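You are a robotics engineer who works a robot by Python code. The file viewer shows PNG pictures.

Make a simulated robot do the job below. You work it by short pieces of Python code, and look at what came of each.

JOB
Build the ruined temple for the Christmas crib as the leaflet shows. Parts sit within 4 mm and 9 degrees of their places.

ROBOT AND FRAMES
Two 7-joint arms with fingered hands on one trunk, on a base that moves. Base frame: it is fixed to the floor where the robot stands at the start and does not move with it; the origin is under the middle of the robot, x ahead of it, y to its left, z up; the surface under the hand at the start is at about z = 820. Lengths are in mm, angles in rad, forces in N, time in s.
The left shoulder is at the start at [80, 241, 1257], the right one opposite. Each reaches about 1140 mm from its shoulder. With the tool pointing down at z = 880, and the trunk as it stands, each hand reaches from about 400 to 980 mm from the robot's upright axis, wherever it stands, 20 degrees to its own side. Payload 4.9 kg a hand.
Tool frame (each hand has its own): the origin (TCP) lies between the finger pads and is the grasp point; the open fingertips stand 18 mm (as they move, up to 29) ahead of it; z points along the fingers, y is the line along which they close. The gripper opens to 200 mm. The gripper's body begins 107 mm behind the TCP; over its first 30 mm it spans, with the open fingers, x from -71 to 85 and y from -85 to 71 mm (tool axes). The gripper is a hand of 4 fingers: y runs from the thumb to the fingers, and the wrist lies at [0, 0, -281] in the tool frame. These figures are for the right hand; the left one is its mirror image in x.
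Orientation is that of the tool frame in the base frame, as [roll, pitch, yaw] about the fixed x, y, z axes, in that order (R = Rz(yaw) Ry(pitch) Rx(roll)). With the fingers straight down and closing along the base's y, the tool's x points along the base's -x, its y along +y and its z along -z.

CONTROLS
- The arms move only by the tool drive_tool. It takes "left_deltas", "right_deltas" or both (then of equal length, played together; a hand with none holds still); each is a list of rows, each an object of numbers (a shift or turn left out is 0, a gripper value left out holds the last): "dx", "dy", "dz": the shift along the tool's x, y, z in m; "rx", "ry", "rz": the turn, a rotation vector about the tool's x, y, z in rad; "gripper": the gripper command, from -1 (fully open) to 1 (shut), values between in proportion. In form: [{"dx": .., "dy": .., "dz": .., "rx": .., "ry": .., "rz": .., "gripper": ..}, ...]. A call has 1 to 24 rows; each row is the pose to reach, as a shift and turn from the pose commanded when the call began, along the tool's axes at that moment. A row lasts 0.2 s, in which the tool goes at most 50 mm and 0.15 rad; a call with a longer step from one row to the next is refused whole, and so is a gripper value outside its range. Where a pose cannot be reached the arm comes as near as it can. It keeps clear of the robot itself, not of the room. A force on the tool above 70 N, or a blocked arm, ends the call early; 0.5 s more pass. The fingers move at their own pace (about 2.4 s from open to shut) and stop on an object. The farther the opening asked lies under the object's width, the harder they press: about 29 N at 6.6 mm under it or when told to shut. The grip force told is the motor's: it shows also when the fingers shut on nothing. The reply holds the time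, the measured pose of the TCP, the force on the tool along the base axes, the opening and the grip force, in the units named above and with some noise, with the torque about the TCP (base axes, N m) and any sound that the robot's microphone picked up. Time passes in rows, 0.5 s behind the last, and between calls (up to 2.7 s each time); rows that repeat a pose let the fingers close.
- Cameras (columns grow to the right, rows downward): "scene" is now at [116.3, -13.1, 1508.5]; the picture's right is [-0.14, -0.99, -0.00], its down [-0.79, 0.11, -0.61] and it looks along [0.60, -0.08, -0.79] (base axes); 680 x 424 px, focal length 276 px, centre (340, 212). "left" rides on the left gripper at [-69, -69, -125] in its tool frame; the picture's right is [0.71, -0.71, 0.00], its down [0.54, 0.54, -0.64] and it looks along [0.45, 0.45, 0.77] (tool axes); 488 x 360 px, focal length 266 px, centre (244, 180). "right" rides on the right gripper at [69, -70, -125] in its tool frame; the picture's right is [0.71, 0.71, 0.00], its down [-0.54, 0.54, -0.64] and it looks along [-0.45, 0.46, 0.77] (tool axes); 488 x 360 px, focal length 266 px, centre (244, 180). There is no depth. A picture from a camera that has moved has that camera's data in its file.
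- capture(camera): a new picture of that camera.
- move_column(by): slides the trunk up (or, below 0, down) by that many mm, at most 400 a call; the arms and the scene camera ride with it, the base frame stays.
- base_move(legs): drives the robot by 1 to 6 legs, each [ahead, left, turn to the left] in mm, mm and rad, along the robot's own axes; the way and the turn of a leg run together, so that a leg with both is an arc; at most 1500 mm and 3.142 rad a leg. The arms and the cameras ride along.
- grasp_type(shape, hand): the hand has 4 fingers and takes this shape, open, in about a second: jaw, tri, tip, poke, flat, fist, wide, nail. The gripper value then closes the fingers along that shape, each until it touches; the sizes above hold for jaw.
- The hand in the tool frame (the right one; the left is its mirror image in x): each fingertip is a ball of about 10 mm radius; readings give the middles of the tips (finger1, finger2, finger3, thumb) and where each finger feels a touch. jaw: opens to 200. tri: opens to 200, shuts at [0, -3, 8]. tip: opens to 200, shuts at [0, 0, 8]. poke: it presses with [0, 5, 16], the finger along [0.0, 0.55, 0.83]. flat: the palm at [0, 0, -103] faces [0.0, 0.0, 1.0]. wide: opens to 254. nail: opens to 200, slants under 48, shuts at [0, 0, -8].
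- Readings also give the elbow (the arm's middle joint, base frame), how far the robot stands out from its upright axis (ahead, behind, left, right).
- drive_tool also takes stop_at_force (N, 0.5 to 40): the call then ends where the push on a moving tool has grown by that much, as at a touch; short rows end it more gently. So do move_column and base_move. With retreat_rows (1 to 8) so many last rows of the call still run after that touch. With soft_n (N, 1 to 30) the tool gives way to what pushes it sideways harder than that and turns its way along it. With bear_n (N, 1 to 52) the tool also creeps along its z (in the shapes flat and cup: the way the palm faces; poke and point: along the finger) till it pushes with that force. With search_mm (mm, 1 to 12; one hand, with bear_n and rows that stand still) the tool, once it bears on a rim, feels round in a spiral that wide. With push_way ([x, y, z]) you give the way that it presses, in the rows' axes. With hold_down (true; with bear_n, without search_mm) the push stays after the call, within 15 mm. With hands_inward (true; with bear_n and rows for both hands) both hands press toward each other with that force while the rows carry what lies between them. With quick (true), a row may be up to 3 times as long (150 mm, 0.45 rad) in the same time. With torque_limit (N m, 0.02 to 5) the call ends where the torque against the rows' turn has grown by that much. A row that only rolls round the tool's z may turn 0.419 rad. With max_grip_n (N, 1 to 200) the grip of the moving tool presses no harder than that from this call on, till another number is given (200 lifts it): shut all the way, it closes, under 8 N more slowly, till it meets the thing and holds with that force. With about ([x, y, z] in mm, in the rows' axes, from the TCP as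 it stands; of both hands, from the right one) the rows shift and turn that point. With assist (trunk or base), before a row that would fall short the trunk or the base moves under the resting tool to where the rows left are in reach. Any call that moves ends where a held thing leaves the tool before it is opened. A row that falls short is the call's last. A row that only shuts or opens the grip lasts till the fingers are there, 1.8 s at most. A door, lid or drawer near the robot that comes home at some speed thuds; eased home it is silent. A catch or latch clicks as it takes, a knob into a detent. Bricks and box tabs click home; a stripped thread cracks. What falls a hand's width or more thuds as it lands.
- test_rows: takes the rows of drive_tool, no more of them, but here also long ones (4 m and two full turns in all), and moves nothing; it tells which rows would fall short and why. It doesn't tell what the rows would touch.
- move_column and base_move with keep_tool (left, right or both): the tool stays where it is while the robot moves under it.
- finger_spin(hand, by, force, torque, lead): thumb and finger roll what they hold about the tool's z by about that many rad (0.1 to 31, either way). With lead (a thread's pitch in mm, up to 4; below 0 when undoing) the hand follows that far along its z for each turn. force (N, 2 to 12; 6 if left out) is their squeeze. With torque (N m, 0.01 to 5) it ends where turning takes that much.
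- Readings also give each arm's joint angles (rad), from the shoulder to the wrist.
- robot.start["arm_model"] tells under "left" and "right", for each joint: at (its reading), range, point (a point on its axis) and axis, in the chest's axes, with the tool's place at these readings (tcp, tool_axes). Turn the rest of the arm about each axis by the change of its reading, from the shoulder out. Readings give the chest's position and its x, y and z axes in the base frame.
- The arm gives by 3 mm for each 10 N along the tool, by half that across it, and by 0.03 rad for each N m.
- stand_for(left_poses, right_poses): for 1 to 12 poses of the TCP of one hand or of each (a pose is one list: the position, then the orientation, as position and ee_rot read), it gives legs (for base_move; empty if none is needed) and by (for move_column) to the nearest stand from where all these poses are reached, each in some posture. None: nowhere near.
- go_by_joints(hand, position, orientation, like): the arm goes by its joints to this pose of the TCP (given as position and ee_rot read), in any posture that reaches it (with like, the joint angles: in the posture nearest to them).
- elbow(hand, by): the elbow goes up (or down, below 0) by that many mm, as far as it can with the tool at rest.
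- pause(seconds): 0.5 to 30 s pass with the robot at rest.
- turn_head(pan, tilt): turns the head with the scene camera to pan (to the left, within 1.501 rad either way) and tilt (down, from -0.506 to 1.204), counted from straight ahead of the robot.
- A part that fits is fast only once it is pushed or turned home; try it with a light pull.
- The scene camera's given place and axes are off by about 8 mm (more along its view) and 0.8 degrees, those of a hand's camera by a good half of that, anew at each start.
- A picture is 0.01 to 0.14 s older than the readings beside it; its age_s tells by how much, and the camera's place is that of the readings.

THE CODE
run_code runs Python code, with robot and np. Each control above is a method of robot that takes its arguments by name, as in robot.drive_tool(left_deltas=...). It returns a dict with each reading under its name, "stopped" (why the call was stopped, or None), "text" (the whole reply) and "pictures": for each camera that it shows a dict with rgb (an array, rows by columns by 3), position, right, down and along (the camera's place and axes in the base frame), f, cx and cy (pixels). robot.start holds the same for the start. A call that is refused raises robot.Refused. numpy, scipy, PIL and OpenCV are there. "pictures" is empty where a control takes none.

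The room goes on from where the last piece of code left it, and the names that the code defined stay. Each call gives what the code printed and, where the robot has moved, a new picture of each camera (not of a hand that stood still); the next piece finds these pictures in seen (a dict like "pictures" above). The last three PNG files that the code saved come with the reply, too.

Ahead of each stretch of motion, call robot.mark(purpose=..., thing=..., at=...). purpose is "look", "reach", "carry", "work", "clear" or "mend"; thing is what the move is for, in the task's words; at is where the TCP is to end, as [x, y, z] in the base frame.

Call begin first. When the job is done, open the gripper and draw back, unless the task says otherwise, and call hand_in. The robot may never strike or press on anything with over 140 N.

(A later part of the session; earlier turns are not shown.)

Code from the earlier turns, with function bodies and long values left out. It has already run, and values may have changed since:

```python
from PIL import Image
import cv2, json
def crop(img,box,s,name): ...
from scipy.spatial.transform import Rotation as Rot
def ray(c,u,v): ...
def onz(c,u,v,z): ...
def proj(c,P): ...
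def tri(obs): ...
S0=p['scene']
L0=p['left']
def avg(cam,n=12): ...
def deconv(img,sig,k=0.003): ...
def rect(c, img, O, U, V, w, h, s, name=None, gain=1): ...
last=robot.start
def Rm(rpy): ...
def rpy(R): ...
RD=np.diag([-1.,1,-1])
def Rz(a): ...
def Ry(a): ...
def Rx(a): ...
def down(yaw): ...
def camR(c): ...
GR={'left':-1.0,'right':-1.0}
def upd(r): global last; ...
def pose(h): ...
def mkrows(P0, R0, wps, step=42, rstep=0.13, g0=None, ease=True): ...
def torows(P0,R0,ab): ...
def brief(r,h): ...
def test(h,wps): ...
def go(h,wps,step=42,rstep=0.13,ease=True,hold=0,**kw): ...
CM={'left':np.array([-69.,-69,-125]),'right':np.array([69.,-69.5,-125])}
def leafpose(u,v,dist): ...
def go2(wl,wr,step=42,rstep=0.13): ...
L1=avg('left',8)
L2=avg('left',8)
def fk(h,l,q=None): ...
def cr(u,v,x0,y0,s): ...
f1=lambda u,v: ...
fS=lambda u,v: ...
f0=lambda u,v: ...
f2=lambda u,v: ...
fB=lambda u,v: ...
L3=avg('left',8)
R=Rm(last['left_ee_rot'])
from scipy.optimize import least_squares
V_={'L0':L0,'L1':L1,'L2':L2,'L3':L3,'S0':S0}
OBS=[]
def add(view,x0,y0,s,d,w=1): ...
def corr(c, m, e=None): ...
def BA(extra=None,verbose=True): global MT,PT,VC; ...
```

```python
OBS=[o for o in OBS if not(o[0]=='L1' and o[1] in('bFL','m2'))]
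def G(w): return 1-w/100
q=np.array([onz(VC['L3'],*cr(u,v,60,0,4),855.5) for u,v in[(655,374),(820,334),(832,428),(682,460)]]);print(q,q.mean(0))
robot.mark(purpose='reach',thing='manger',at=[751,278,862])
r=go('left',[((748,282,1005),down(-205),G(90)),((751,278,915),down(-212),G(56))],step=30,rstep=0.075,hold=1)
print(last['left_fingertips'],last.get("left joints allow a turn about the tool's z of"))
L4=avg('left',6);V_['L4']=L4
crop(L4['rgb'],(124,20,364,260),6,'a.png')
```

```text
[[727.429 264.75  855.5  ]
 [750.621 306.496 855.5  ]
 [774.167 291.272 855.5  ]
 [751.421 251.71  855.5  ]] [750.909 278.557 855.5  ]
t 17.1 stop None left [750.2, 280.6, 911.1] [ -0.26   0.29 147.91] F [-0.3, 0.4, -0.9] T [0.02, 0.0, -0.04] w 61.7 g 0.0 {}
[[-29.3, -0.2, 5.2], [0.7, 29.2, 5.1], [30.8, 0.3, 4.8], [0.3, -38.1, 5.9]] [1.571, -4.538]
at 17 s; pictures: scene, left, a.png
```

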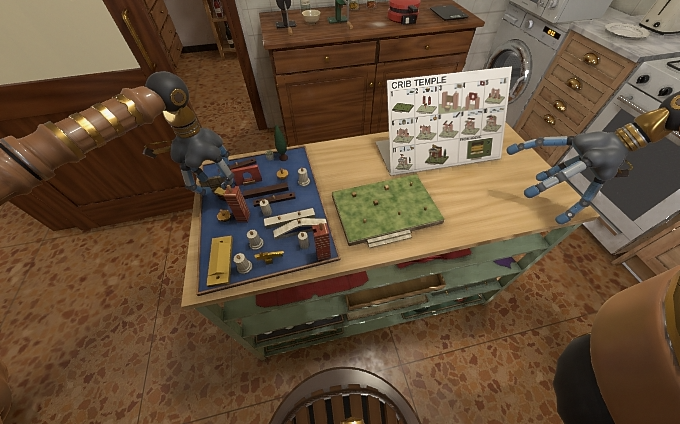

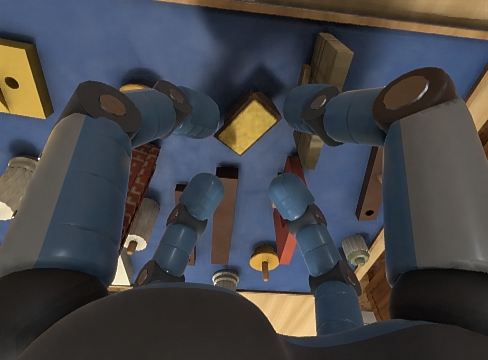

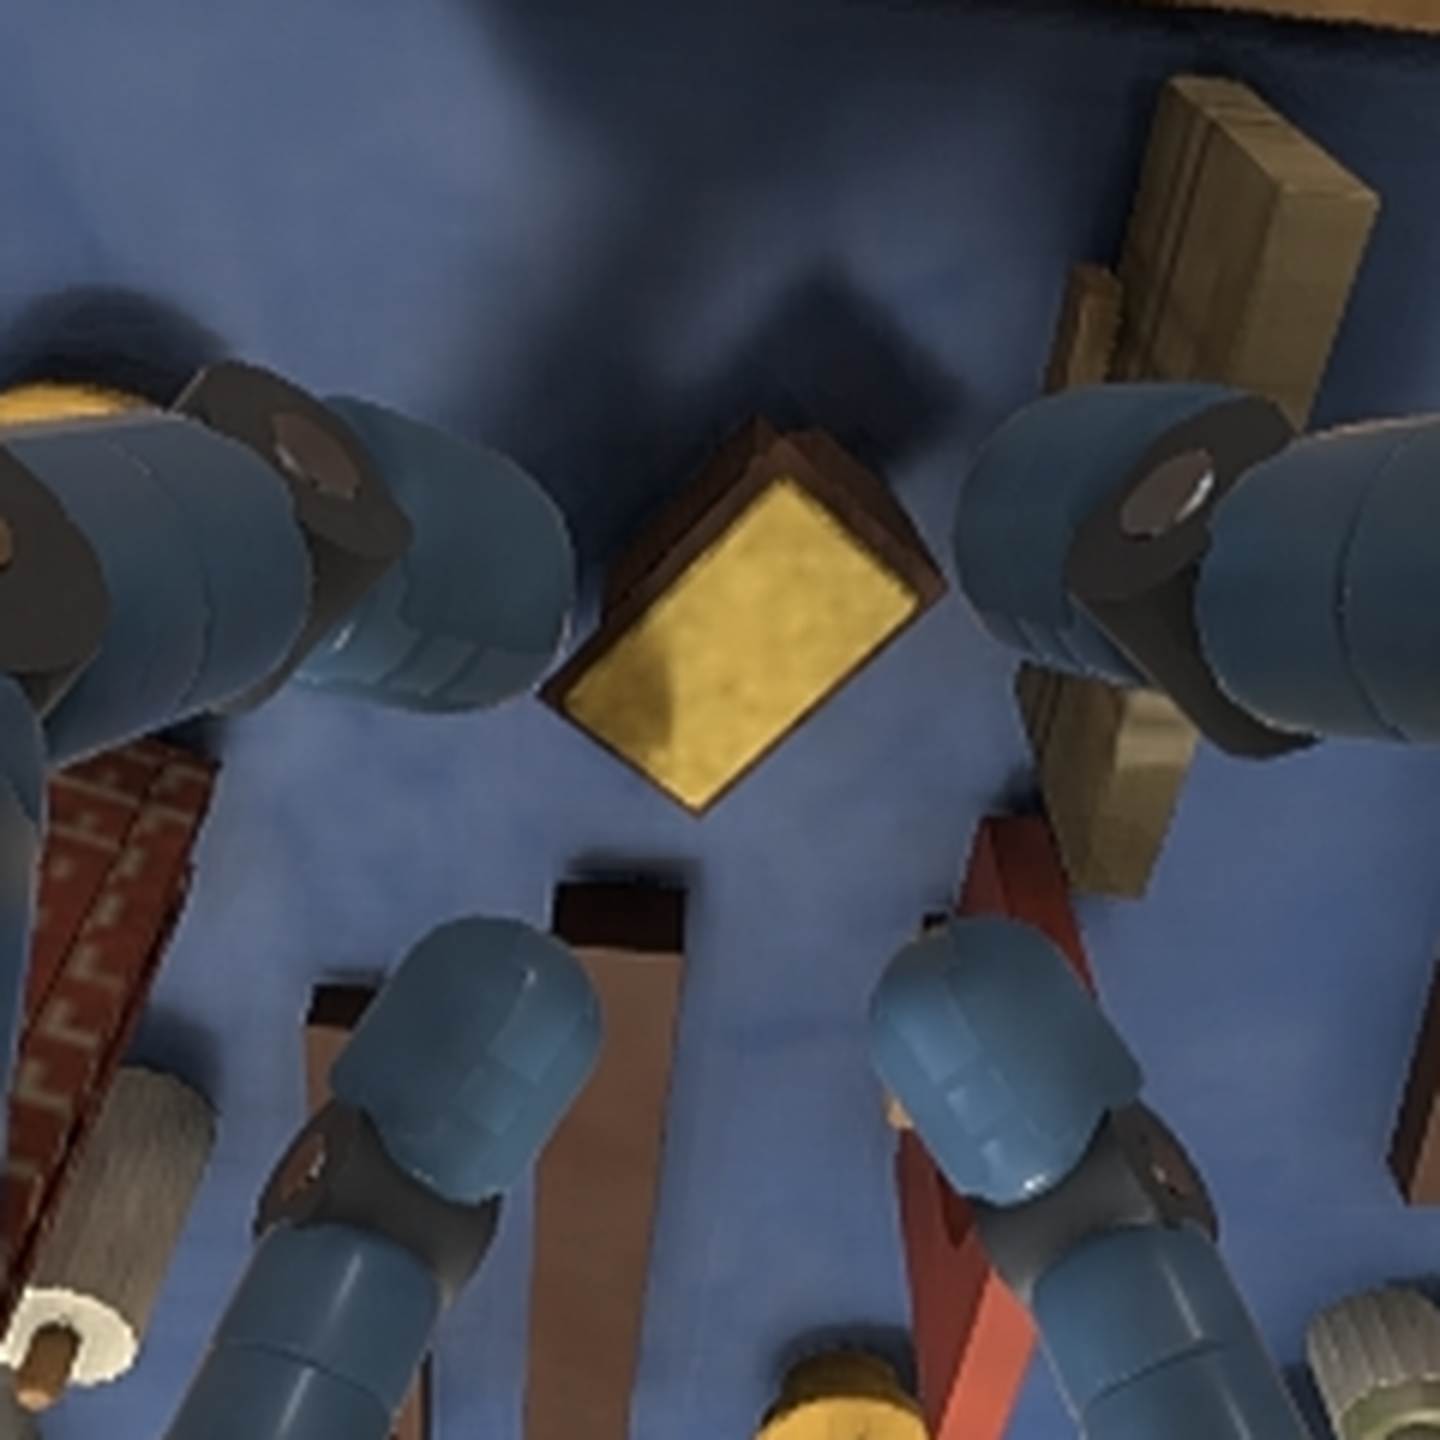

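```python
t=robot.test_rows(left_deltas=[{'dx':0}]);print({k:v for k,v in t.items() if k!='pictures'})
print(last['left_position'],L4['position']-Rm(last['left_ee_rot'])@CM['left'])
RCN=Rot.from_euler('ZXZ',[135,40,180],degrees=True).as_matrix()
print(RCN, Rm(last['left_ee_rot']).T@camR(L4))
CT=dict(position=CM['left'],right=np.array([.70711,-.70711,0]),down=np.array([.54168,.54168,-.64279]),along=np.array([.45452,.45452,.76604]),f=265.7,cx=244,cy=180)
CTc=corr(CT,MT['L'])
def onplane(c,u,v,n,d):
    r_=ray(c,u,v);n=np.array(n,float);return c['position']+r_*(d-c['position']@n)/(r_@n)
for nm,n,pts in(('f2',(1,0,0),[(204,190),(197,203),(187,220),(178,245),(160,275)]),('f3',(0,1,0),[(285,190),(291,203),(302,220),(312,245),(332,275)]),('thumb',(0,1,0),[(196,115),(170,110),(140,115),(95,120)]),('f1',(1,0,0),[(305,108),(327,115),(360,118),(415,110)])):
    print(nm,[onplane(CTc,u,v,n,0).round(0).tolist() for u,v in pts])
print(proj(CTc,np.array(last['left_fingertips'])))
crop(avg('scene',4)['rgb'],(130,90,290,230),7,'a.png')
crop(deconv(avg('right',6)['img'],.9).clip(0,255).astype(np.uint8)[::-1,::-1],(150,40,330,220),6,'b.png')
```

```text
{'stopped': None, 'text': 'every row is in reach\nleft fingertips at the last pose, as now bent (base frame): [[725.0, 294.0, 907.0], [734.0, 254.0, 906.0], [775.0, 262.0, 907.0], [771.0, 311.0, 906.0]]', 'every row is in reach': '', 'left fingertips at the last pose, as now bent (base frame)': [[725.0, 294.0, 907.0], [734.0, 254.0, 906.0], [775.0, 262.0, 907.0], [771.0, 311.0, 906.0]]}
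[750.2, 280.6, 911.1] [750.244 280.542 912.131]
[[ 0.707  0.542  0.455]
 [-0.707  0.542  0.455]
 [ 0.    -0.643  0.766]] [[ 0.708  0.542  0.453]
 [-0.707  0.544  0.453]
 [-0.001 -0.641  0.768]]
f2 [[0.0, 42.0, 15.0], [0.0, 48.0, 6.0], [0.0, 57.0, -4.0], [0.0, 61.0, -22.0], [0.0, 75.0, -37.0]]
f3 [[38.0, 0.0, 11.0], [42.0, 0.0, 2.0], [52.0, 0.0, -7.0], [57.0, 0.0, -25.0], [73.0, 0.0, -38.0]]
thumb [[-40.0, 0.0, 13.0], [-54.0, 0.0, -2.0], [-64.0, 0.0, -22.0], [-75.0, 0.0, -41.0]]
f1 [[0.0, -46.0, 13.0], [0.0, -54.0, -8.0], [0.0, -65.0, -26.0], [0.0, -80.0, -41.0]]
[[209.762 133.618]
 [215.767 189.815]
 [279.009 191.001]
 [296.365 123.369]]
at 17 s; pictures: scene, a.png, b.png
```

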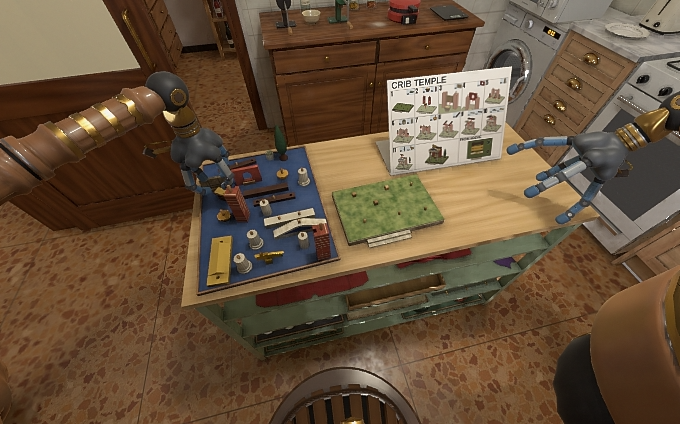

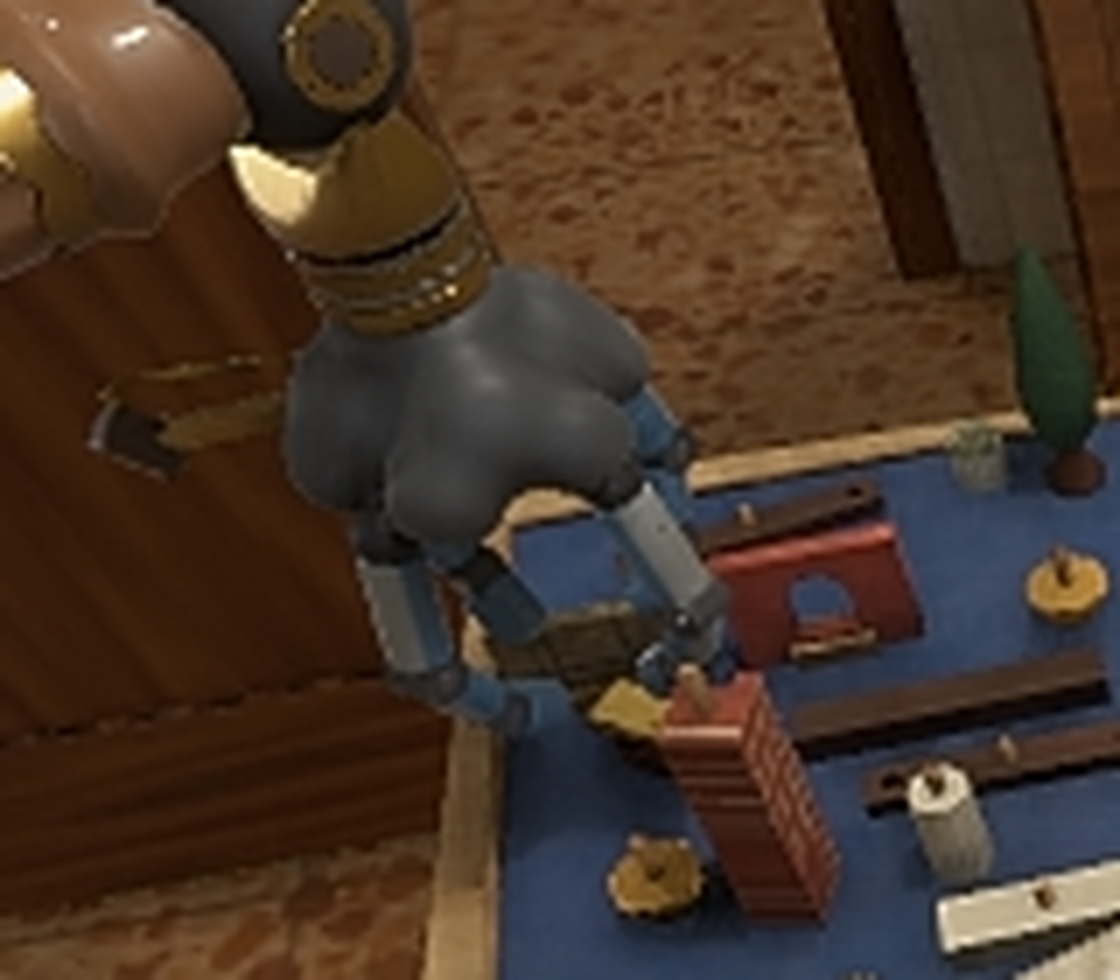

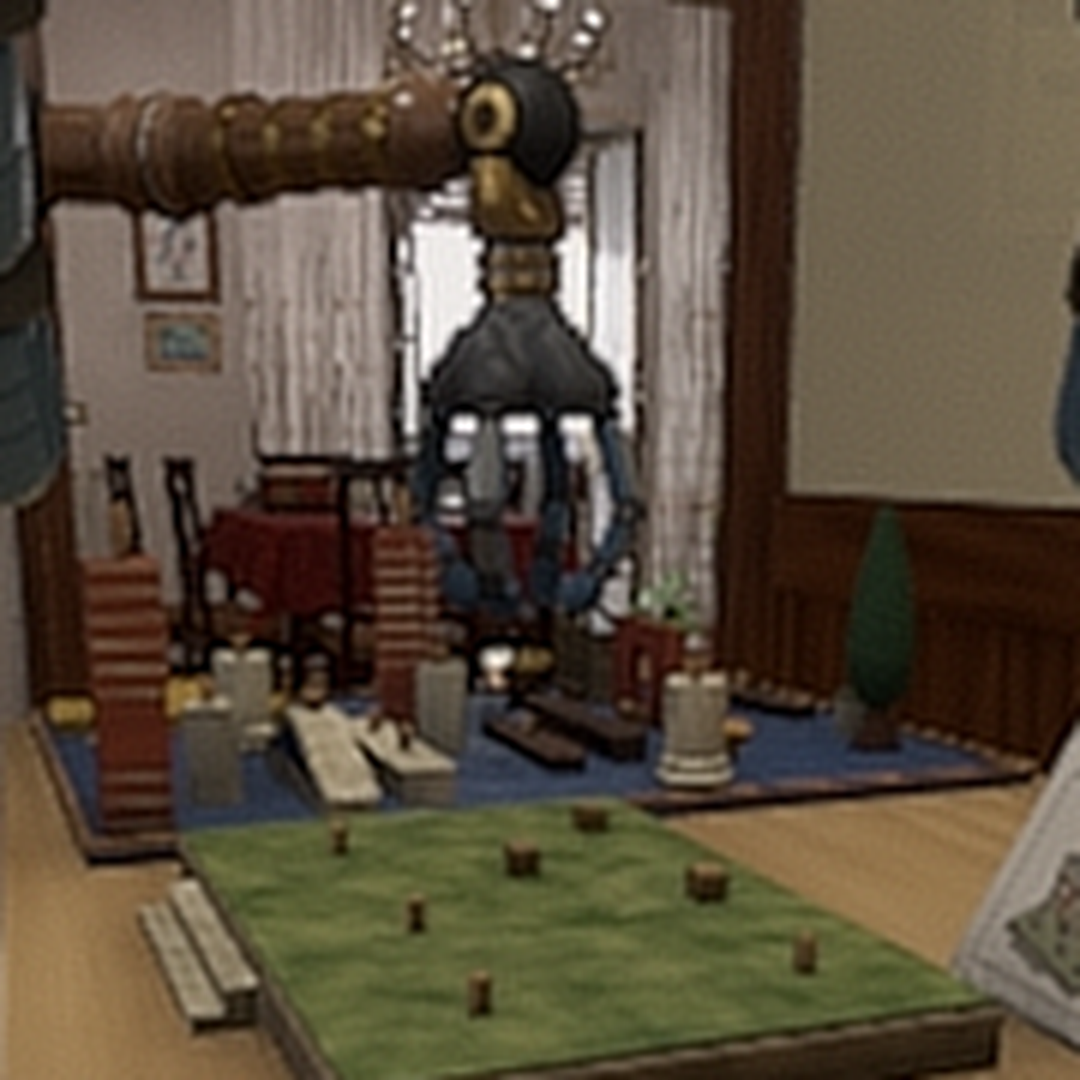

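```python
L4b=avg('left',4);print(np.abs(L4b['img']-L4['img']).mean(),L4b['position'],L4['position'])
def show(c,box,s,name,pts=(),circ=(),segs=(),gain=1,img=None):
    im=Image.fromarray(np.clip((c['img'] if img is None else img)*gain,0,255).astype(np.uint8)).crop(box); im=np.array(im.resize((int(im.width*s),int(im.height*s)),Image.BICUBIC))
    T=lambda uv:tuple(int(round(x*16)) for x in ((np.array(uv)-box[:2])*s-0.5))
    for uv in pts: cv2.circle(im,T(uv),32,(0,255,255),-1,cv2.LINE_AA,4)
    for uv,rad in circ: cv2.circle(im,T(uv),int(rad*s*16),(0,255,0),1,cv2.LINE_AA,4)
    for poly in segs:
        for a,b in zip(poly[:-1],poly[1:]): cv2.line(im,T(a),T(b),(0,255,0),1,cv2.LINE_AA,4)
    Image.fromarray(im).save(name)
tp=np.array(last['left_fingertips'])
show(L4b,(124,50,364,250),5,'a.png',circ=[(proj(CTc,t),2657/((t-CTc['position'])@CTc['along'])) for t in tp],gain=1.3)
add('L4',124,20,6,dict(m1=(537,692),m2=(783,441),m3=(946,587),m4=(699,818),st1=(1279,181),st2=(1380,203),st3=(1144,897),rb2=(685,954)))
BA(verbose=False)
for n in 'm1 m2 m3 m4 st1 st2 st3 st4'.split(): print(n,PT[n].round(1))
```

```text
1.3040348 [ 727.6  375.5 1037.1] [ 727.6  375.5 1037.1]
L [-0.512  1.346  1.293  0.382 -0.236  0.063] sd [0.919 2.126 2.59  0.128 0.153 0.131]
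S [-1.462 -0.092  1.87  -0.021 -0.071  0.637] sd [3.281 3.435 3.215 0.219 0.211 0.151]
L0 [-0.059 -0.252  0.432 -0.005  0.007 -0.001] rms 0.17 []
L1 [ 0.108  0.096  0.212 -0.005 -0.016  0.01 ] rms 0.32 [('pA1', [1.0, -0.3]), ('pA4', [-1.3, 0.4])]
L2 [ 0.083 -0.003  0.077 -0.003 -0.003 -0.002] rms 0.03 []
L3 [ 0.342  0.    -0.324  0.019 -0.005 -0.01 ] rms 0.26 []
L4 [-0.51   0.127 -0.381  0.004  0.01   0.001] rms 0.29 []
S0 [ 0.02   0.029 -0.017  0.002 -0.    -0.002] rms 0.26 [('capB', [-1.0, -0.3])]
m1 [727.9 265.  852.8]
m2 [750.2 307.2 858.3]
m3 [775.3 291.6 853.7]
m4 [752.4 250.7 852.6]
st1 [788.4 347.4 873.1]
st2 [797.3 348.  874.7]
st3 [807.8 265.2 874.1]
st4 [799.4 263.1 873.7]
at 17 s; pictures: a.png
```

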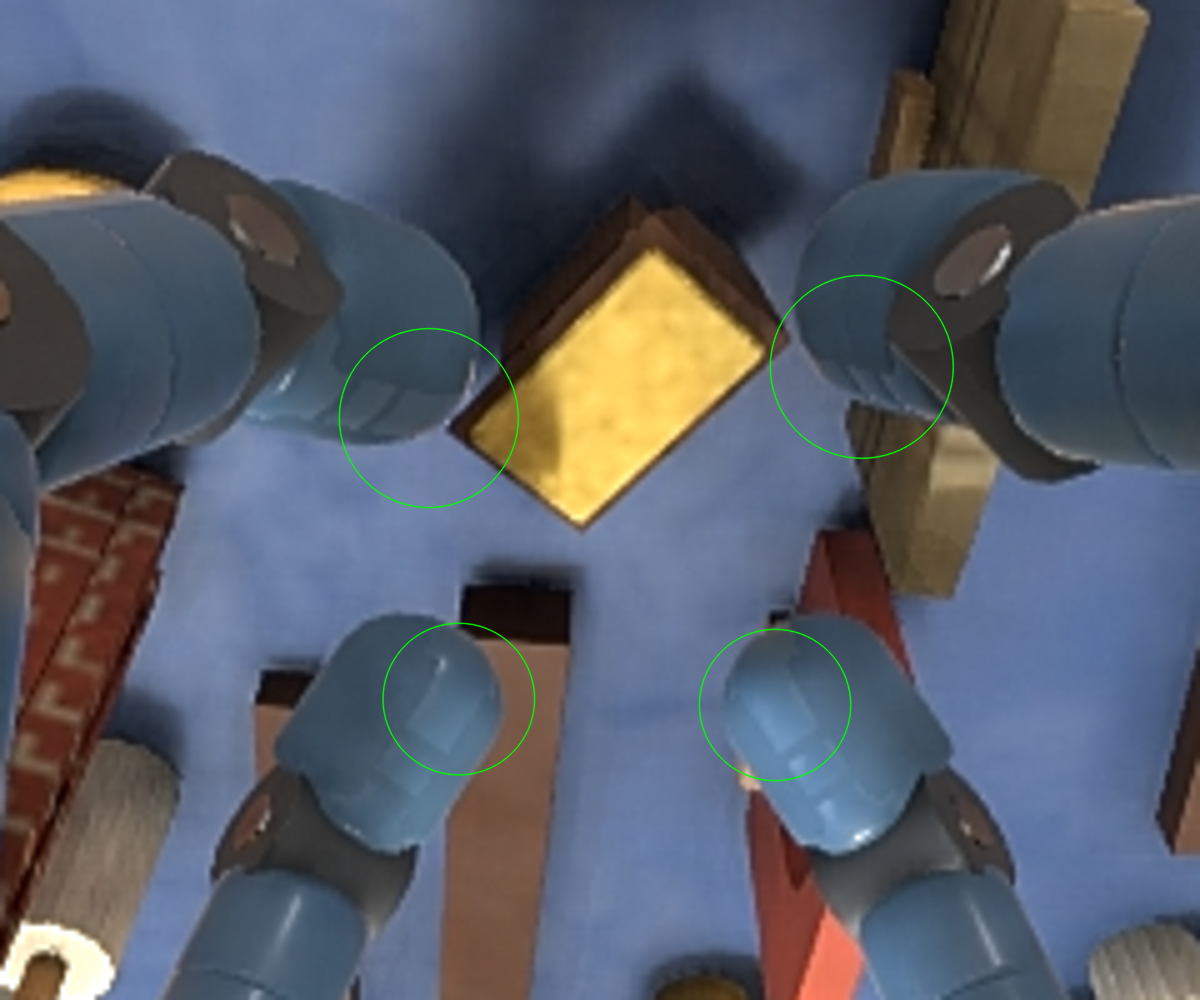

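```python
r=upd(robot.pause(seconds=0.5));brief(r,'left');print(r['left_fingertips'])
L4b=avg('left',4);print(np.abs(L4b['img']-L4['img']).mean(),L4b['position'],L4['position'])
tp=np.array(last['left_fingertips'])
show(L4b,(124,50,364,250),4,'a.png',circ=[(proj(CTc,t),2657/((t-CTc['position'])@CTc['along'])) for t in tp],gain=1.3)
```

```text
t 17.6 stop None left [750.2, 280.6, 911.1] [ -0.26   0.29 147.91] F [0.5, -0.4, 0.0] T [0.01, 0.03, -0.01] w 57.1 g 0.1 {'left_mean force': [0.19, 0.11, -0.11], 'right_mean force': [-0.04, 0.24, -0.24]}
[[-34.9, -0.4, 7.3], [0.0, 34.1, 6.4], [35.4, -0.1, 6.6], [0.5, -38.4, 7.8]]
3.5487416 [ 727.6  375.5 1037.1] [ 727.6  375.5 1037.1]
at 18 s; pictures: scene, left, a.png
```

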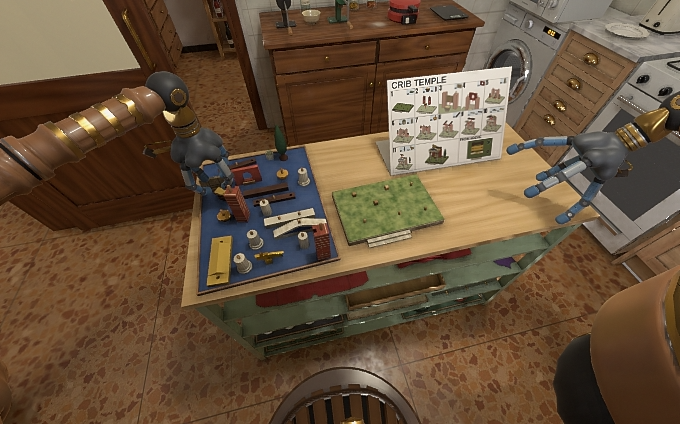

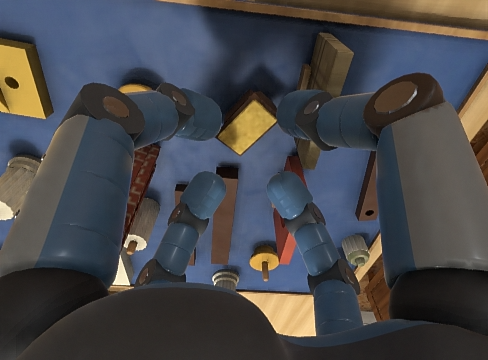

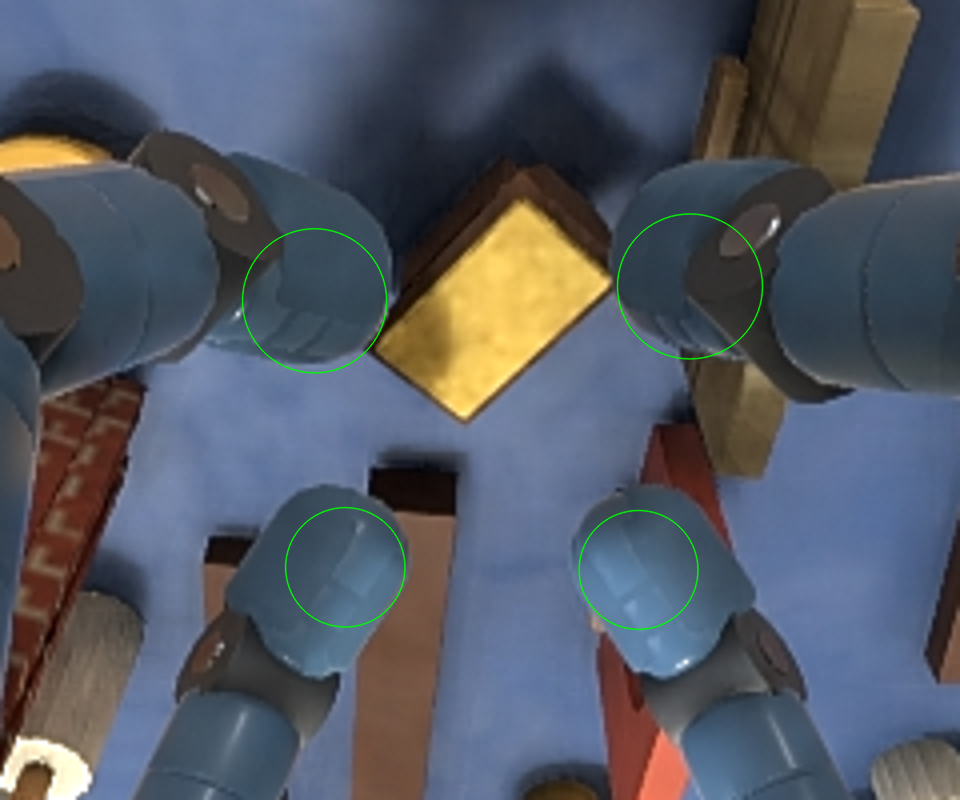

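```python
robot.mark(purpose='reach',thing='manger',at=[751,279,856])
r=go('left',[((751,282,945),down(-197))])
r=upd(robot.grasp_type(shape='tip',hand='left'));GR['left']=-1;brief(r,'left');print(r['left_fingertips'])
crop(deconv(avg('right',6)['img'],.9).clip(0,255).astype(np.uint8)[::-1,::-1],(170,50,310,190),6,'b.png')
```

```text
t 18.8 stop None left [751.8, 278.4, 945.8] [ -0.09  -0.29 163.16] F [1.2, 0.7, 0.3] T [0.0, 0.02, 0.03] w 57.1 g 0.0 {}
t 19.7 stop None left [749.9, 279.3, 945.3] [ -0.09  -0.29 163.04] F [0.2, 0.0, 0.4] T [-0.02, -0.03, 0.0] w 189.4 g 0.0 {}
[[-136.3, 0.5, -4.6], [-0.3, 109.2, 8.7], [141.4, -0.2, -8.9], [0.5, -108.2, 9.1]]
at 20 s; pictures: scene, left, b.png
```

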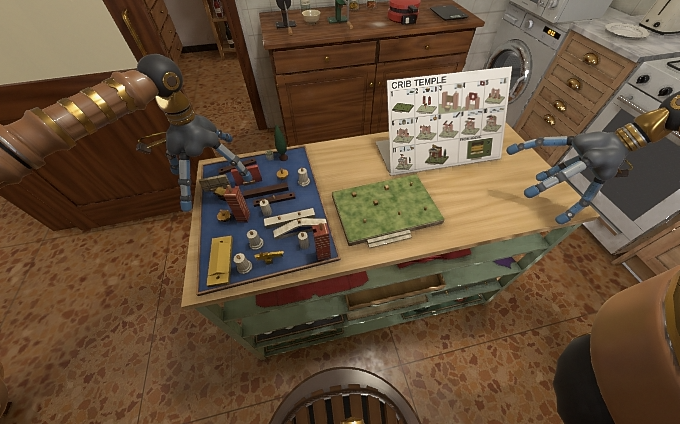

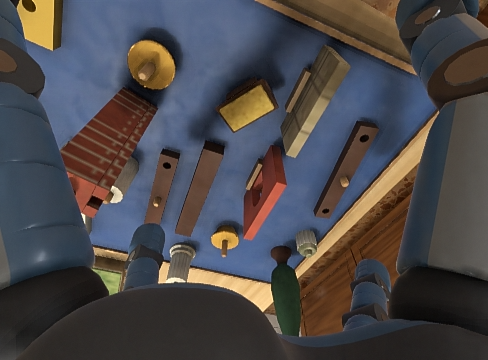

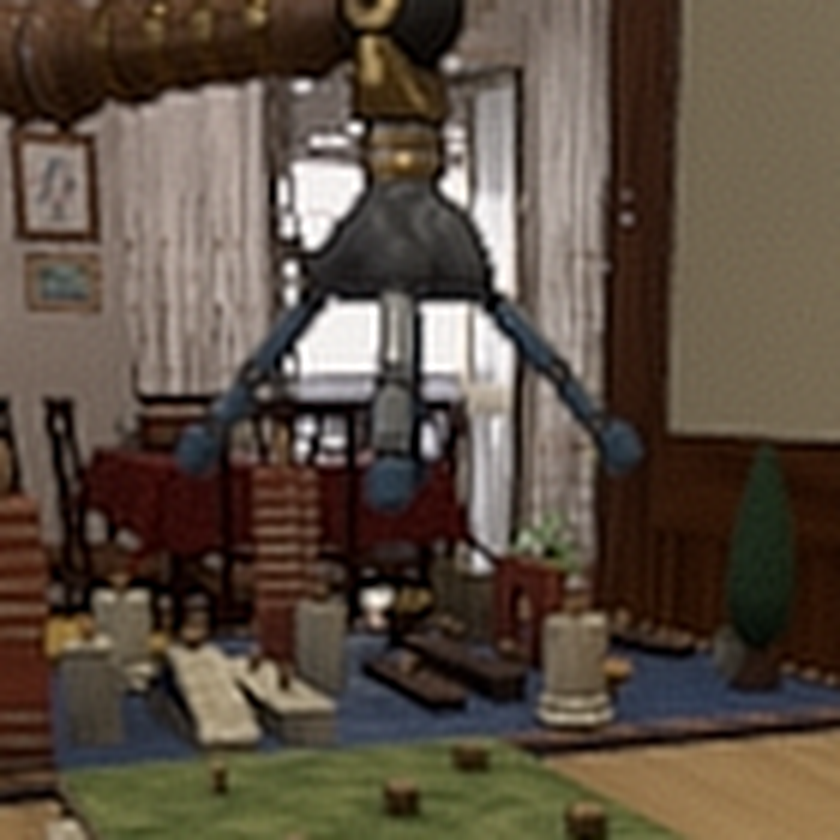

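```python
L5=avg('left',6);V_['L5']=L5
show(L5,(200,30,380,170),8,'a.png',gain=1.6)
show(L5,(120,100,400,280),5,'b.png',gain=1.4)
```

```text
at 20 s; pictures: a.png, b.png
```

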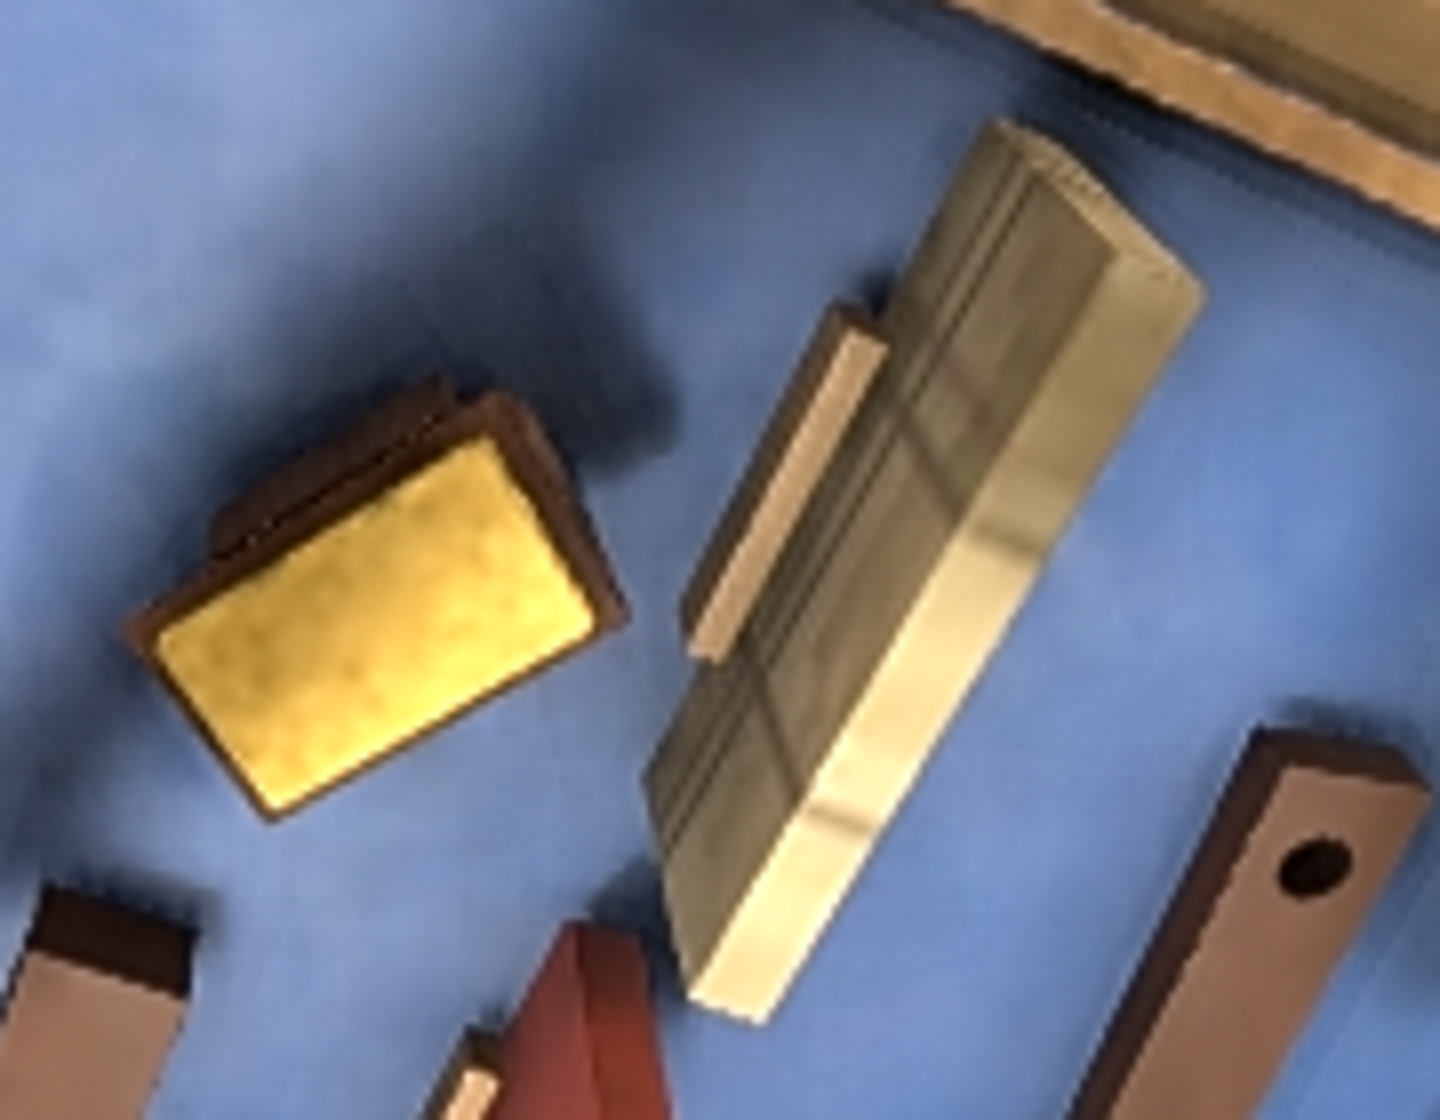

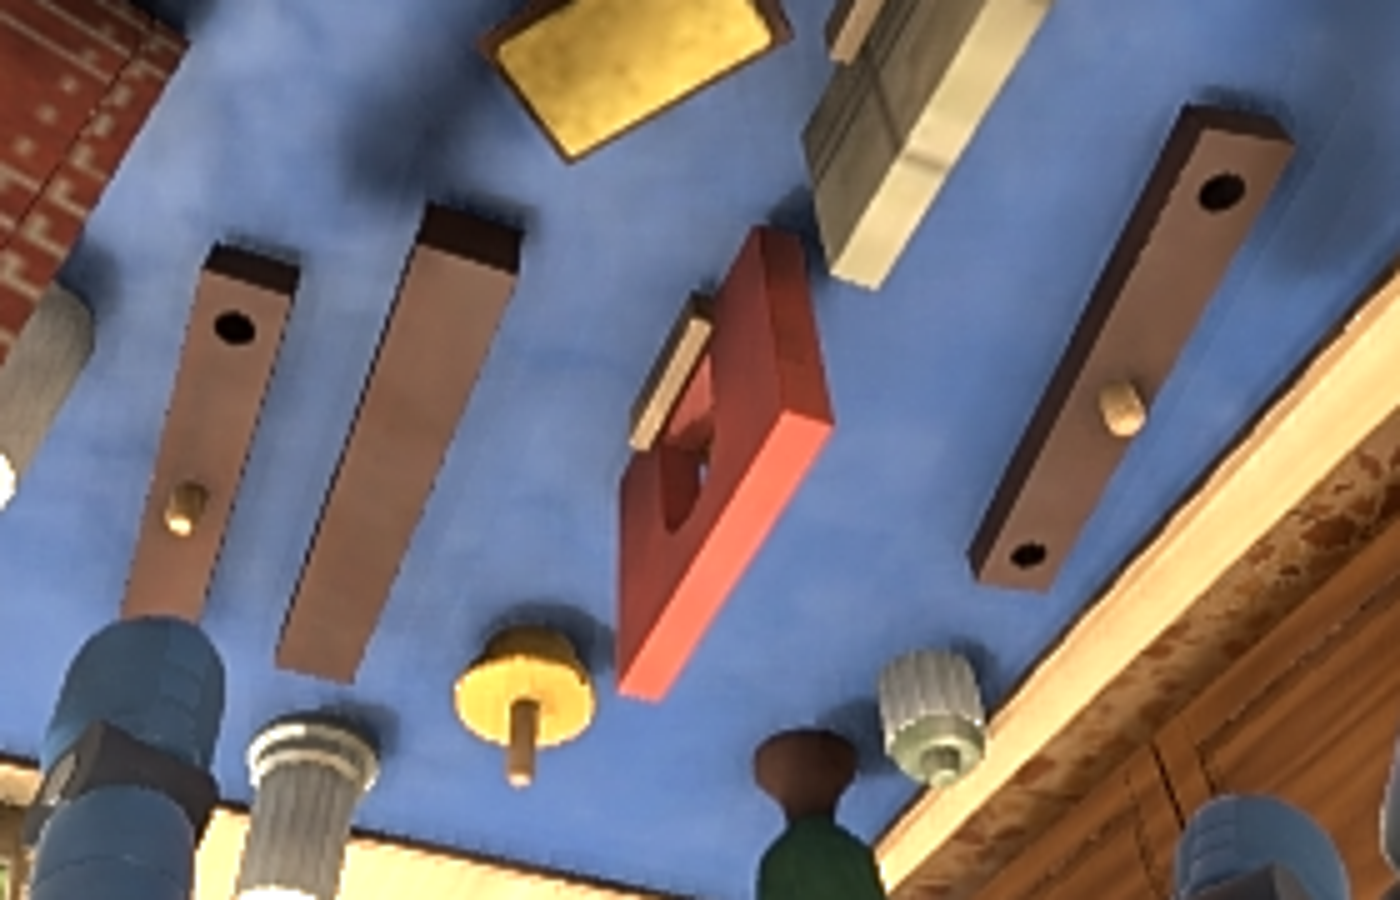

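```python
add('L5',200,30,8,dict(m1=(121,630),m3=(631,621),m4=(271,824),st1=(1115,253),st2=(1207,292),st3=(764,1024),st4=(689,999),bBh1=(1316,867),rb1=(27,950),rb2=(186,999)))
add('L5',120,100,5,dict(bAh1=(235,327),bAp=(181,523),rb3=(354,683),rb4=(275,665),red1=(786,409),red2=(834,425),red3=(661,701),red4=(617,693),bBh2=(1028,554),bBp=(1125,421),capA=(519,778)))
OBS=[o for o in OBS if not(o[0]=='L3' and o[1]=='m2')]
BA(verbose=False)
for n in 'm1 m3 m4 st1 st2 st3 st4 red1 red2 red3 red4 tabBL'.split(): print(n,PT[n].round(1))
mc=(PT['m1']+PT['m3'])/2;print(mc)
def est(h='left'):
    c=robot.capture(camera=h)['pictures'][h];P,R=pose(h)
    Rc=camR(c)@camR(CT).T if h=='left' else R
    return (P+c['position']-R@CM[h])/2,R
r=go('left',[((mc[0],mc[1],885),down(-197.5),G(60)),((mc[0],mc[1],856),down(-197.5),G(60))],step=9,hold=1)
print(est()[0],last['left_fingertips'])
```

```text
L [-0.665  1.652  1.944  0.489 -0.255  0.104] sd [0.875 2.15  2.618 0.114 0.147 0.128]
S [-2.007 -0.72   2.398 -0.067 -0.038  0.668] sd [3.272 3.43  3.225 0.217 0.21  0.15 ]
L0 [-0.016 -0.328  0.452 -0.006  0.007 -0.   ] rms 0.17 []
L1 [ 0.111  0.19   0.614  0.001 -0.022  0.009] rms 0.33 [('pA1', [1.0, -0.3]), ('pA4', [-1.3, 0.4])]
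L2 [ 0.144  0.057  0.1   -0.002 -0.004 -0.002] rms 0.03 []
L3 [0.509 0.087 0.232 0.002 0.001 0.014] rms 0.32 [('red1', [-1.3, -0.0]), ('st1', [-0.9, -0.1])]
L4 [-0.054  0.209 -0.321  0.005  0.006  0.003] rms 0.37 []
L5 [-0.785 -0.261 -1.301  0.021 -0.002 -0.029] rms 0.23 []
S0 [ 0.036  0.039 -0.014  0.002  0.    -0.002] rms 0.26 [('capB', [-1.0, -0.3])]
m1 [728.2 264.7 852.4]
m3 [775.8 291.5 853.4]
m4 [752.8 250.6 852.2]
st1 [788.9 346.9 872.6]
st2 [797.7 347.9 874.4]
st3 [808.1 265.  873.8]
st4 [799.6 263.1 872.8]
red1 [802.  242.8 886.7]
red2 [809.9 244.8 888.6]
red3 [820.9 160.2 887.4]
red4 [811.7 158.2 887.1]
tabBL [963.2 397.8 812.9]
[751.976 278.069 852.904]
t 22.7 stop None left [754.7, 279.1, 855.7] [ -0.26   0.11 162.52] F [0.8, 0.1, -0.3] T [-0.02, -0.02, -0.02] w 63.2 g 0.1 {}
[754.303 280.269 856.311] [[-143.8, -0.3, -12.3], [-0.3, 35.1, 6.9], [146.3, 0.4, -13.0], [-0.6, -42.2, 7.0]]
at 23 s; pictures: scene, left
```

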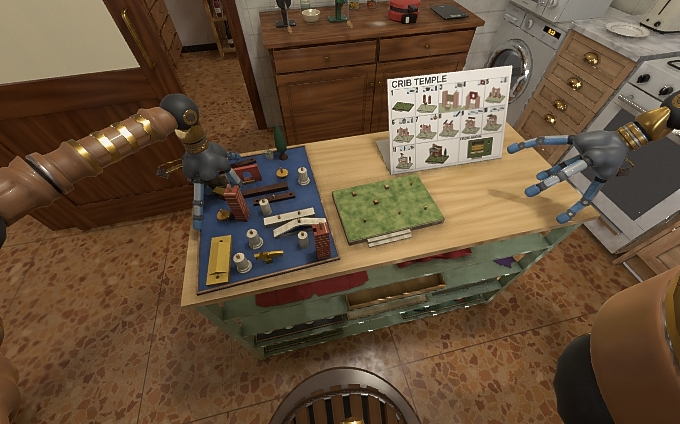

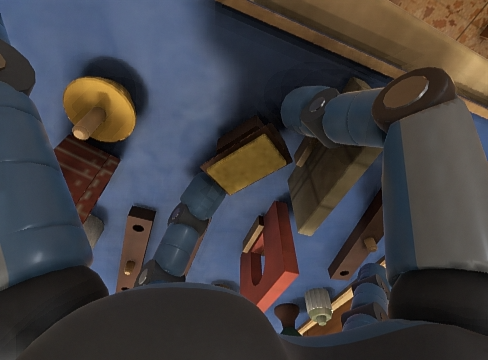

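```python
L6=avg('left',6);V_['L6']=L6
show(L6,(170,90,330,220),8,'a.png',gain=2.0)
```

```text
at 23 s; pictures: a.png
```

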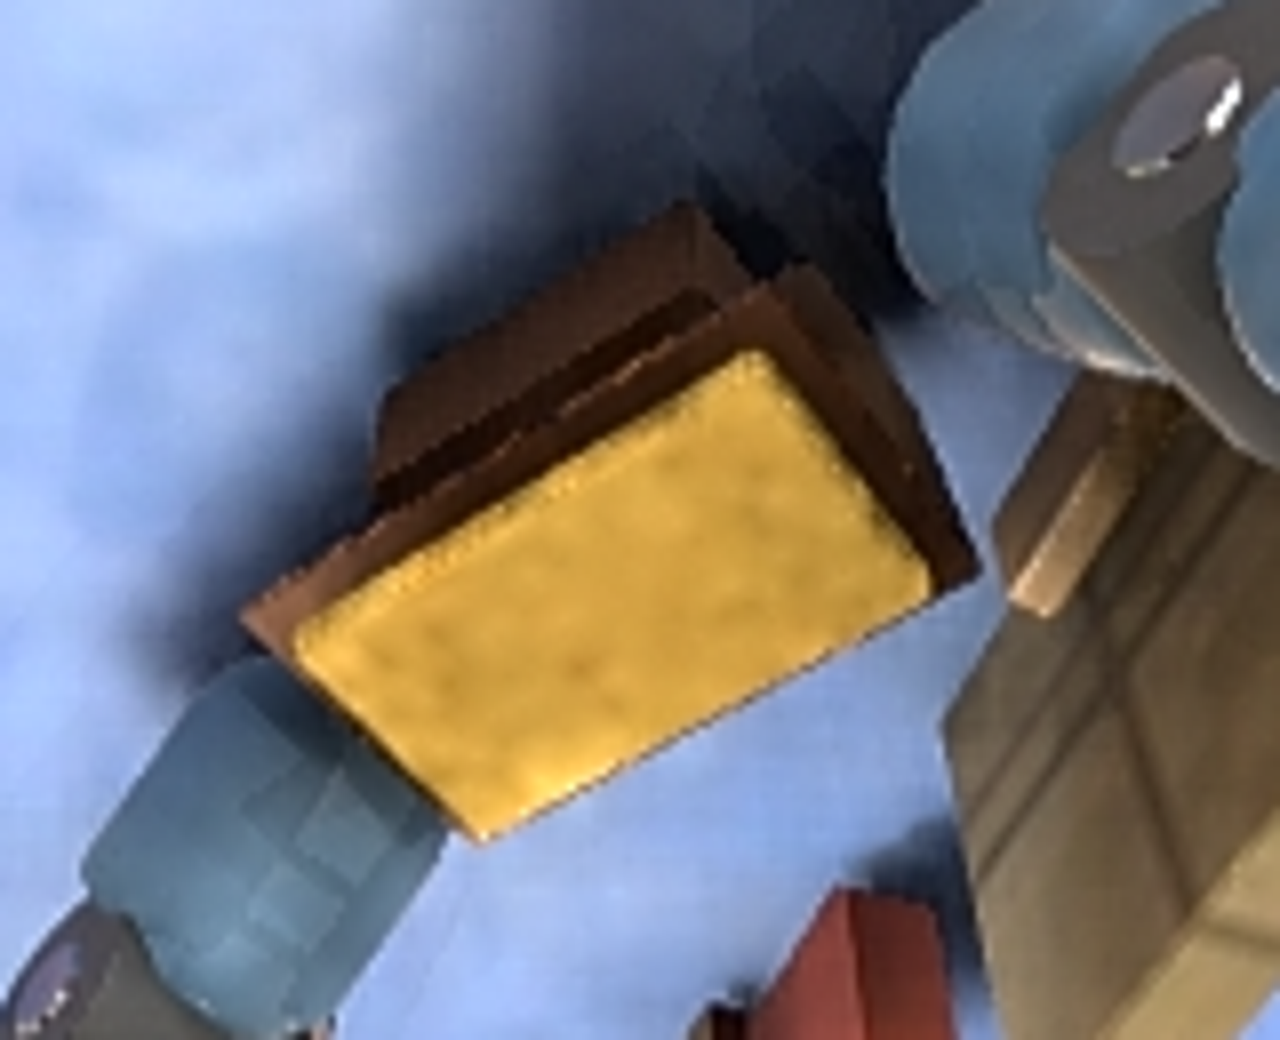

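```python
add('L6',170,90,8,dict(m1=(238,617),m3=(983,575),m4=(480,849),red1b=(847,888)))
add('L4',124,20,6,dict(m2=(783,441)));add('L6',170,90,8,dict(m2=(769,281)))
OBS=[o for i,o in enumerate(OBS) if o not in OBS[:i]]
BA(verbose=False)
for n in 'm1 m2 m3 m4'.split(): print(n,PT[n].round(1))
def totool(view,P):
    # point in base frame (as fitted) -> tool frame of that view
    c=VC[view];ct=corr(CT,MT['L'])
    return ct['position']+(np.asarray(P)-c['position'])@camR(c)@camR(ct).T
Q=np.array([PT[n] for n in 'm1 m2 m3 m4'.split()]);print(totool('L6',Q),totool('L6',Q.mean(0)))
```

```text
L [-1.321  1.938  2.474  0.534 -0.188  0.11 ] sd [0.859 2.188 2.662 0.113 0.147 0.128]
S [-2.135 -1.19   2.496 -0.089 -0.043  0.676] sd [3.274 3.45  3.26  0.217 0.21  0.15 ]
L0 [ 0.137 -0.4    0.473 -0.007  0.005 -0.001] rms 0.17 []
L1 [ 0.012  0.318  0.894  0.007 -0.03   0.003] rms 0.36 [('m3', [0.4, -1.4]), ('pA1', [1.1, -0.3]), ('pA4', [-1.2, 0.4])]
L2 [ 0.238  0.158  0.131 -0.    -0.006 -0.001] rms 0.03 []
L3 [0.635 0.448 0.359 0.004 0.002 0.027] rms 0.32 [('red1', [-1.3, 0.0])]
L4 [ 0.292  0.799 -0.012  0.009  0.002  0.01 ] rms 0.45 [('m1', [-0.3, 1.4])]
L5 [-0.544  0.222 -1.04   0.025  0.002 -0.011] rms 0.24 []
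L6 [-0.912 -4.04  -0.958 -0.001  0.001 -0.031] rms 0.65 [('m3', [-0.0, 1.1]), ('m4', [-1.1, -0.5])]
S0 [ 0.045  0.04  -0.008  0.002  0.    -0.002] rms 0.26 [('capB', [-1.1, -0.4])]
m1 [728.  264.7 853.3]
m2 [752.9 300.9 840.9]
m3 [776.4 291.  851.4]
m4 [753.1 251.1 853. ]
[[-19.741  19.378   2.565]
 [ -6.944 -22.549  15.143]
 [ 18.392 -20.293   4.694]
 [  8.251  24.837   2.868]] [-0.011  0.343  6.318]
at 23 s; pictures: none, as the robot has not moved
```

```python
OBS=[o for o in OBS if not(o[0]=='L6' or o[1]=='m2')]
BA(verbose=False)
def fitpose(c,model,uv,x0,free=(0,1,2,5),prior=None):
    # pose = x,y,z,roll,pitch,yaw(deg)
    model=np.array(model,float);uv=np.array(uv,float);x0=np.array(x0,float);free=list(free)
    def full(x): y=x0.copy();y[free]=x;return y
    def res(x):
        y=full(x);r=(proj(c,model@Rot.from_euler('xyz',y[3:],degrees=True).as_matrix().T+y[:3])-uv).ravel()/.35
        if prior is not None: r=np.concatenate([r,((y-x0)/np.array(prior))[free]])
        return r
    s=least_squares(res,x0[free]);sd=np.sqrt(np.diag(np.linalg.inv(s.jac.T@s.jac)))
    print('fit',full(s.x).round(2),'sd',sd.round(2),'res',(s.fun[:uv.size]*.35).round(1));return full(s.x)
def cc(c): return corr(c,MT['L'])
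def hcam():
    # left camera in a frame fixed to the hand: origin TCP, z up, = base axes when yaw is 0
    c=corr(CT,MT['L']);o=dict(c)
    for k in('position','right','down','along'): o[k]=RD@c[k]
    return o
def rectm(a,b,z=0): return [(-a/2,b/2,z),(a/2,b/2,z),(a/2,-b/2,z),(-a/2,-b/2,z)]
Q=np.array([PT[n] for n in 'm1 m3 m4'.split()]);print(Q,np.linalg.norm(Q[0]-Q[2]),np.linalg.norm(Q[1]-Q[2]))
uv=[cr(u,v,170,90,8) for u,v in[(238,617),(769,281),(983,575),(480,849)]]
fitpose(cc(L6),rectm(47.5,28.2),uv,[752,278,853,0,0,60]);fitpose(hcam(),rectm(47.5,28.2),uv,[0,0,-3,0,0,258]);
```

```text
L [-0.665  1.652  1.944  0.489 -0.255  0.104] sd [0.875 2.15  2.618 0.114 0.147 0.128]
S [-2.007 -0.72   2.398 -0.067 -0.038  0.668] sd [3.272 3.43  3.225 0.217 0.21  0.15 ]
L0 [-0.016 -0.328  0.452 -0.006  0.007 -0.   ] rms 0.17 []
L1 [ 0.111  0.19   0.614  0.001 -0.022  0.009] rms 0.33 [('pA1', [1.0, -0.3]), ('pA4', [-1.3, 0.4])]
L2 [ 0.144  0.057  0.1   -0.002 -0.004 -0.002] rms 0.03 []
L3 [0.509 0.087 0.232 0.002 0.001 0.014] rms 0.32 [('red1', [-1.3, -0.0]), ('st1', [-0.9, -0.1])]
L4 [-0.054  0.209 -0.321  0.005  0.006  0.003] rms 0.37 []
L5 [-0.785 -0.261 -1.301  0.021 -0.002 -0.029] rms 0.23 []
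S0 [ 0.036  0.039 -0.014  0.002  0.    -0.002] rms 0.26 [('capB', [-1.0, -0.3])]
[[728.159 264.68  852.415]
 [775.792 291.458 853.394]
 [752.833 250.594 852.154]] 28.412628680336052 46.888895866980334
fit [752.47 283.15 854.36   0.     0.    63.36] sd [0.2  0.33 0.53 0.24] res [ 0.2  0.8  0.5  0.5  0.1 -1.1 -0.9 -0.2]
fit [  1.75  -1.46  -2.47   0.     0.   260.93] sd [0.28 0.27 0.52 0.24] res [ 0.1  0.8  0.5  0.5  0.1 -1.1 -0.9 -0.3]
at 23 s; pictures: none, as the robot has not moved
```

```python
def rel(dH=(0,0,0),yaw=0,g=None,n=1,hold=0,h='left',**kw):
    # shift in the hand-fixed upright frame
    rows=[]
    for i in list(range(1,n+1))+[n]*hold:
        d=RD@np.array(dH,float)*i/n/1000;row=dict(dx=float(d[0]),dy=float(d[1]),dz=float(d[2]),rz=float(-np.radians(yaw)*i/n))
        rows.append(row)
    if g is not None:
        rows.append(dict(rows[-1],gripper=g));GR[h]=g
        rows.append(dict(rows[-1]))
    r=upd(robot.drive_tool(**{h+'_deltas':rows},**kw));brief(r,h);return r
r=rel((1.5,-1.2,-1),g=1.0,max_grip_n=20);print(r['text'][:700])
c=avg('left',4);show(c,(170,90,330,220),6,'a.png',gain=2.0)
```

```text
t 24.1 stop None left [753.8, 282.0, 853.8] [ -0.26   0.11 162.52] F [0.2, -0.8, 0.4] T [0.03, 0.04, 0.0] w 49.6 g 20.5 {'left_mean force': [-0.09, 0.02, -0.01], 'left_touch': [None, [0.6, 22.7, 6.1], None, [0.0, -26.3, 7.3]], 'right_mean force': [0.1, 0.22, 0.0]}
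clock: 24.1
left_position: [753.8, 282.0, 853.8]
left_ee_rot: [-3.137, -0.002, -0.305]
left_contact_force: [0.2, -0.8, 0.4]
left_mean force: [-0.09, 0.02, -0.01]
left_ft_torque: [0.03, 0.04, 0.0]
left_width: 49.6
left_grasp_force: 20.5
left_shape: tip
left_fingertips: [[-125.8, 0.4, 1.5], [1.7, 28.5, 6.4], [130.0, -0.5, 0.4], [0.4, -33.0, 7.1]]
left_touch: [-, [0.6, 22.7, 6.1], -, [0.0, -26.3, 7.3]]
left_joint angles: [0.799, 1.391, -1.63, 1.524, 1.388, -1.501, -1.14]
left_elbow: [414.6, 529.0, 1169.2]
right_position: [546.6, -613.2, 963.4]
right_ee_rot: [2.664, 0.429, -2.713]
right_contact_force: [-0.3, 0.0, -0.2]
right_mean force: [0.1, 0.22, 0.0]
right_ft_torque: [0.02, 0.01, -0.04]
right
at 24 s; pictures: scene, left, a.png
```

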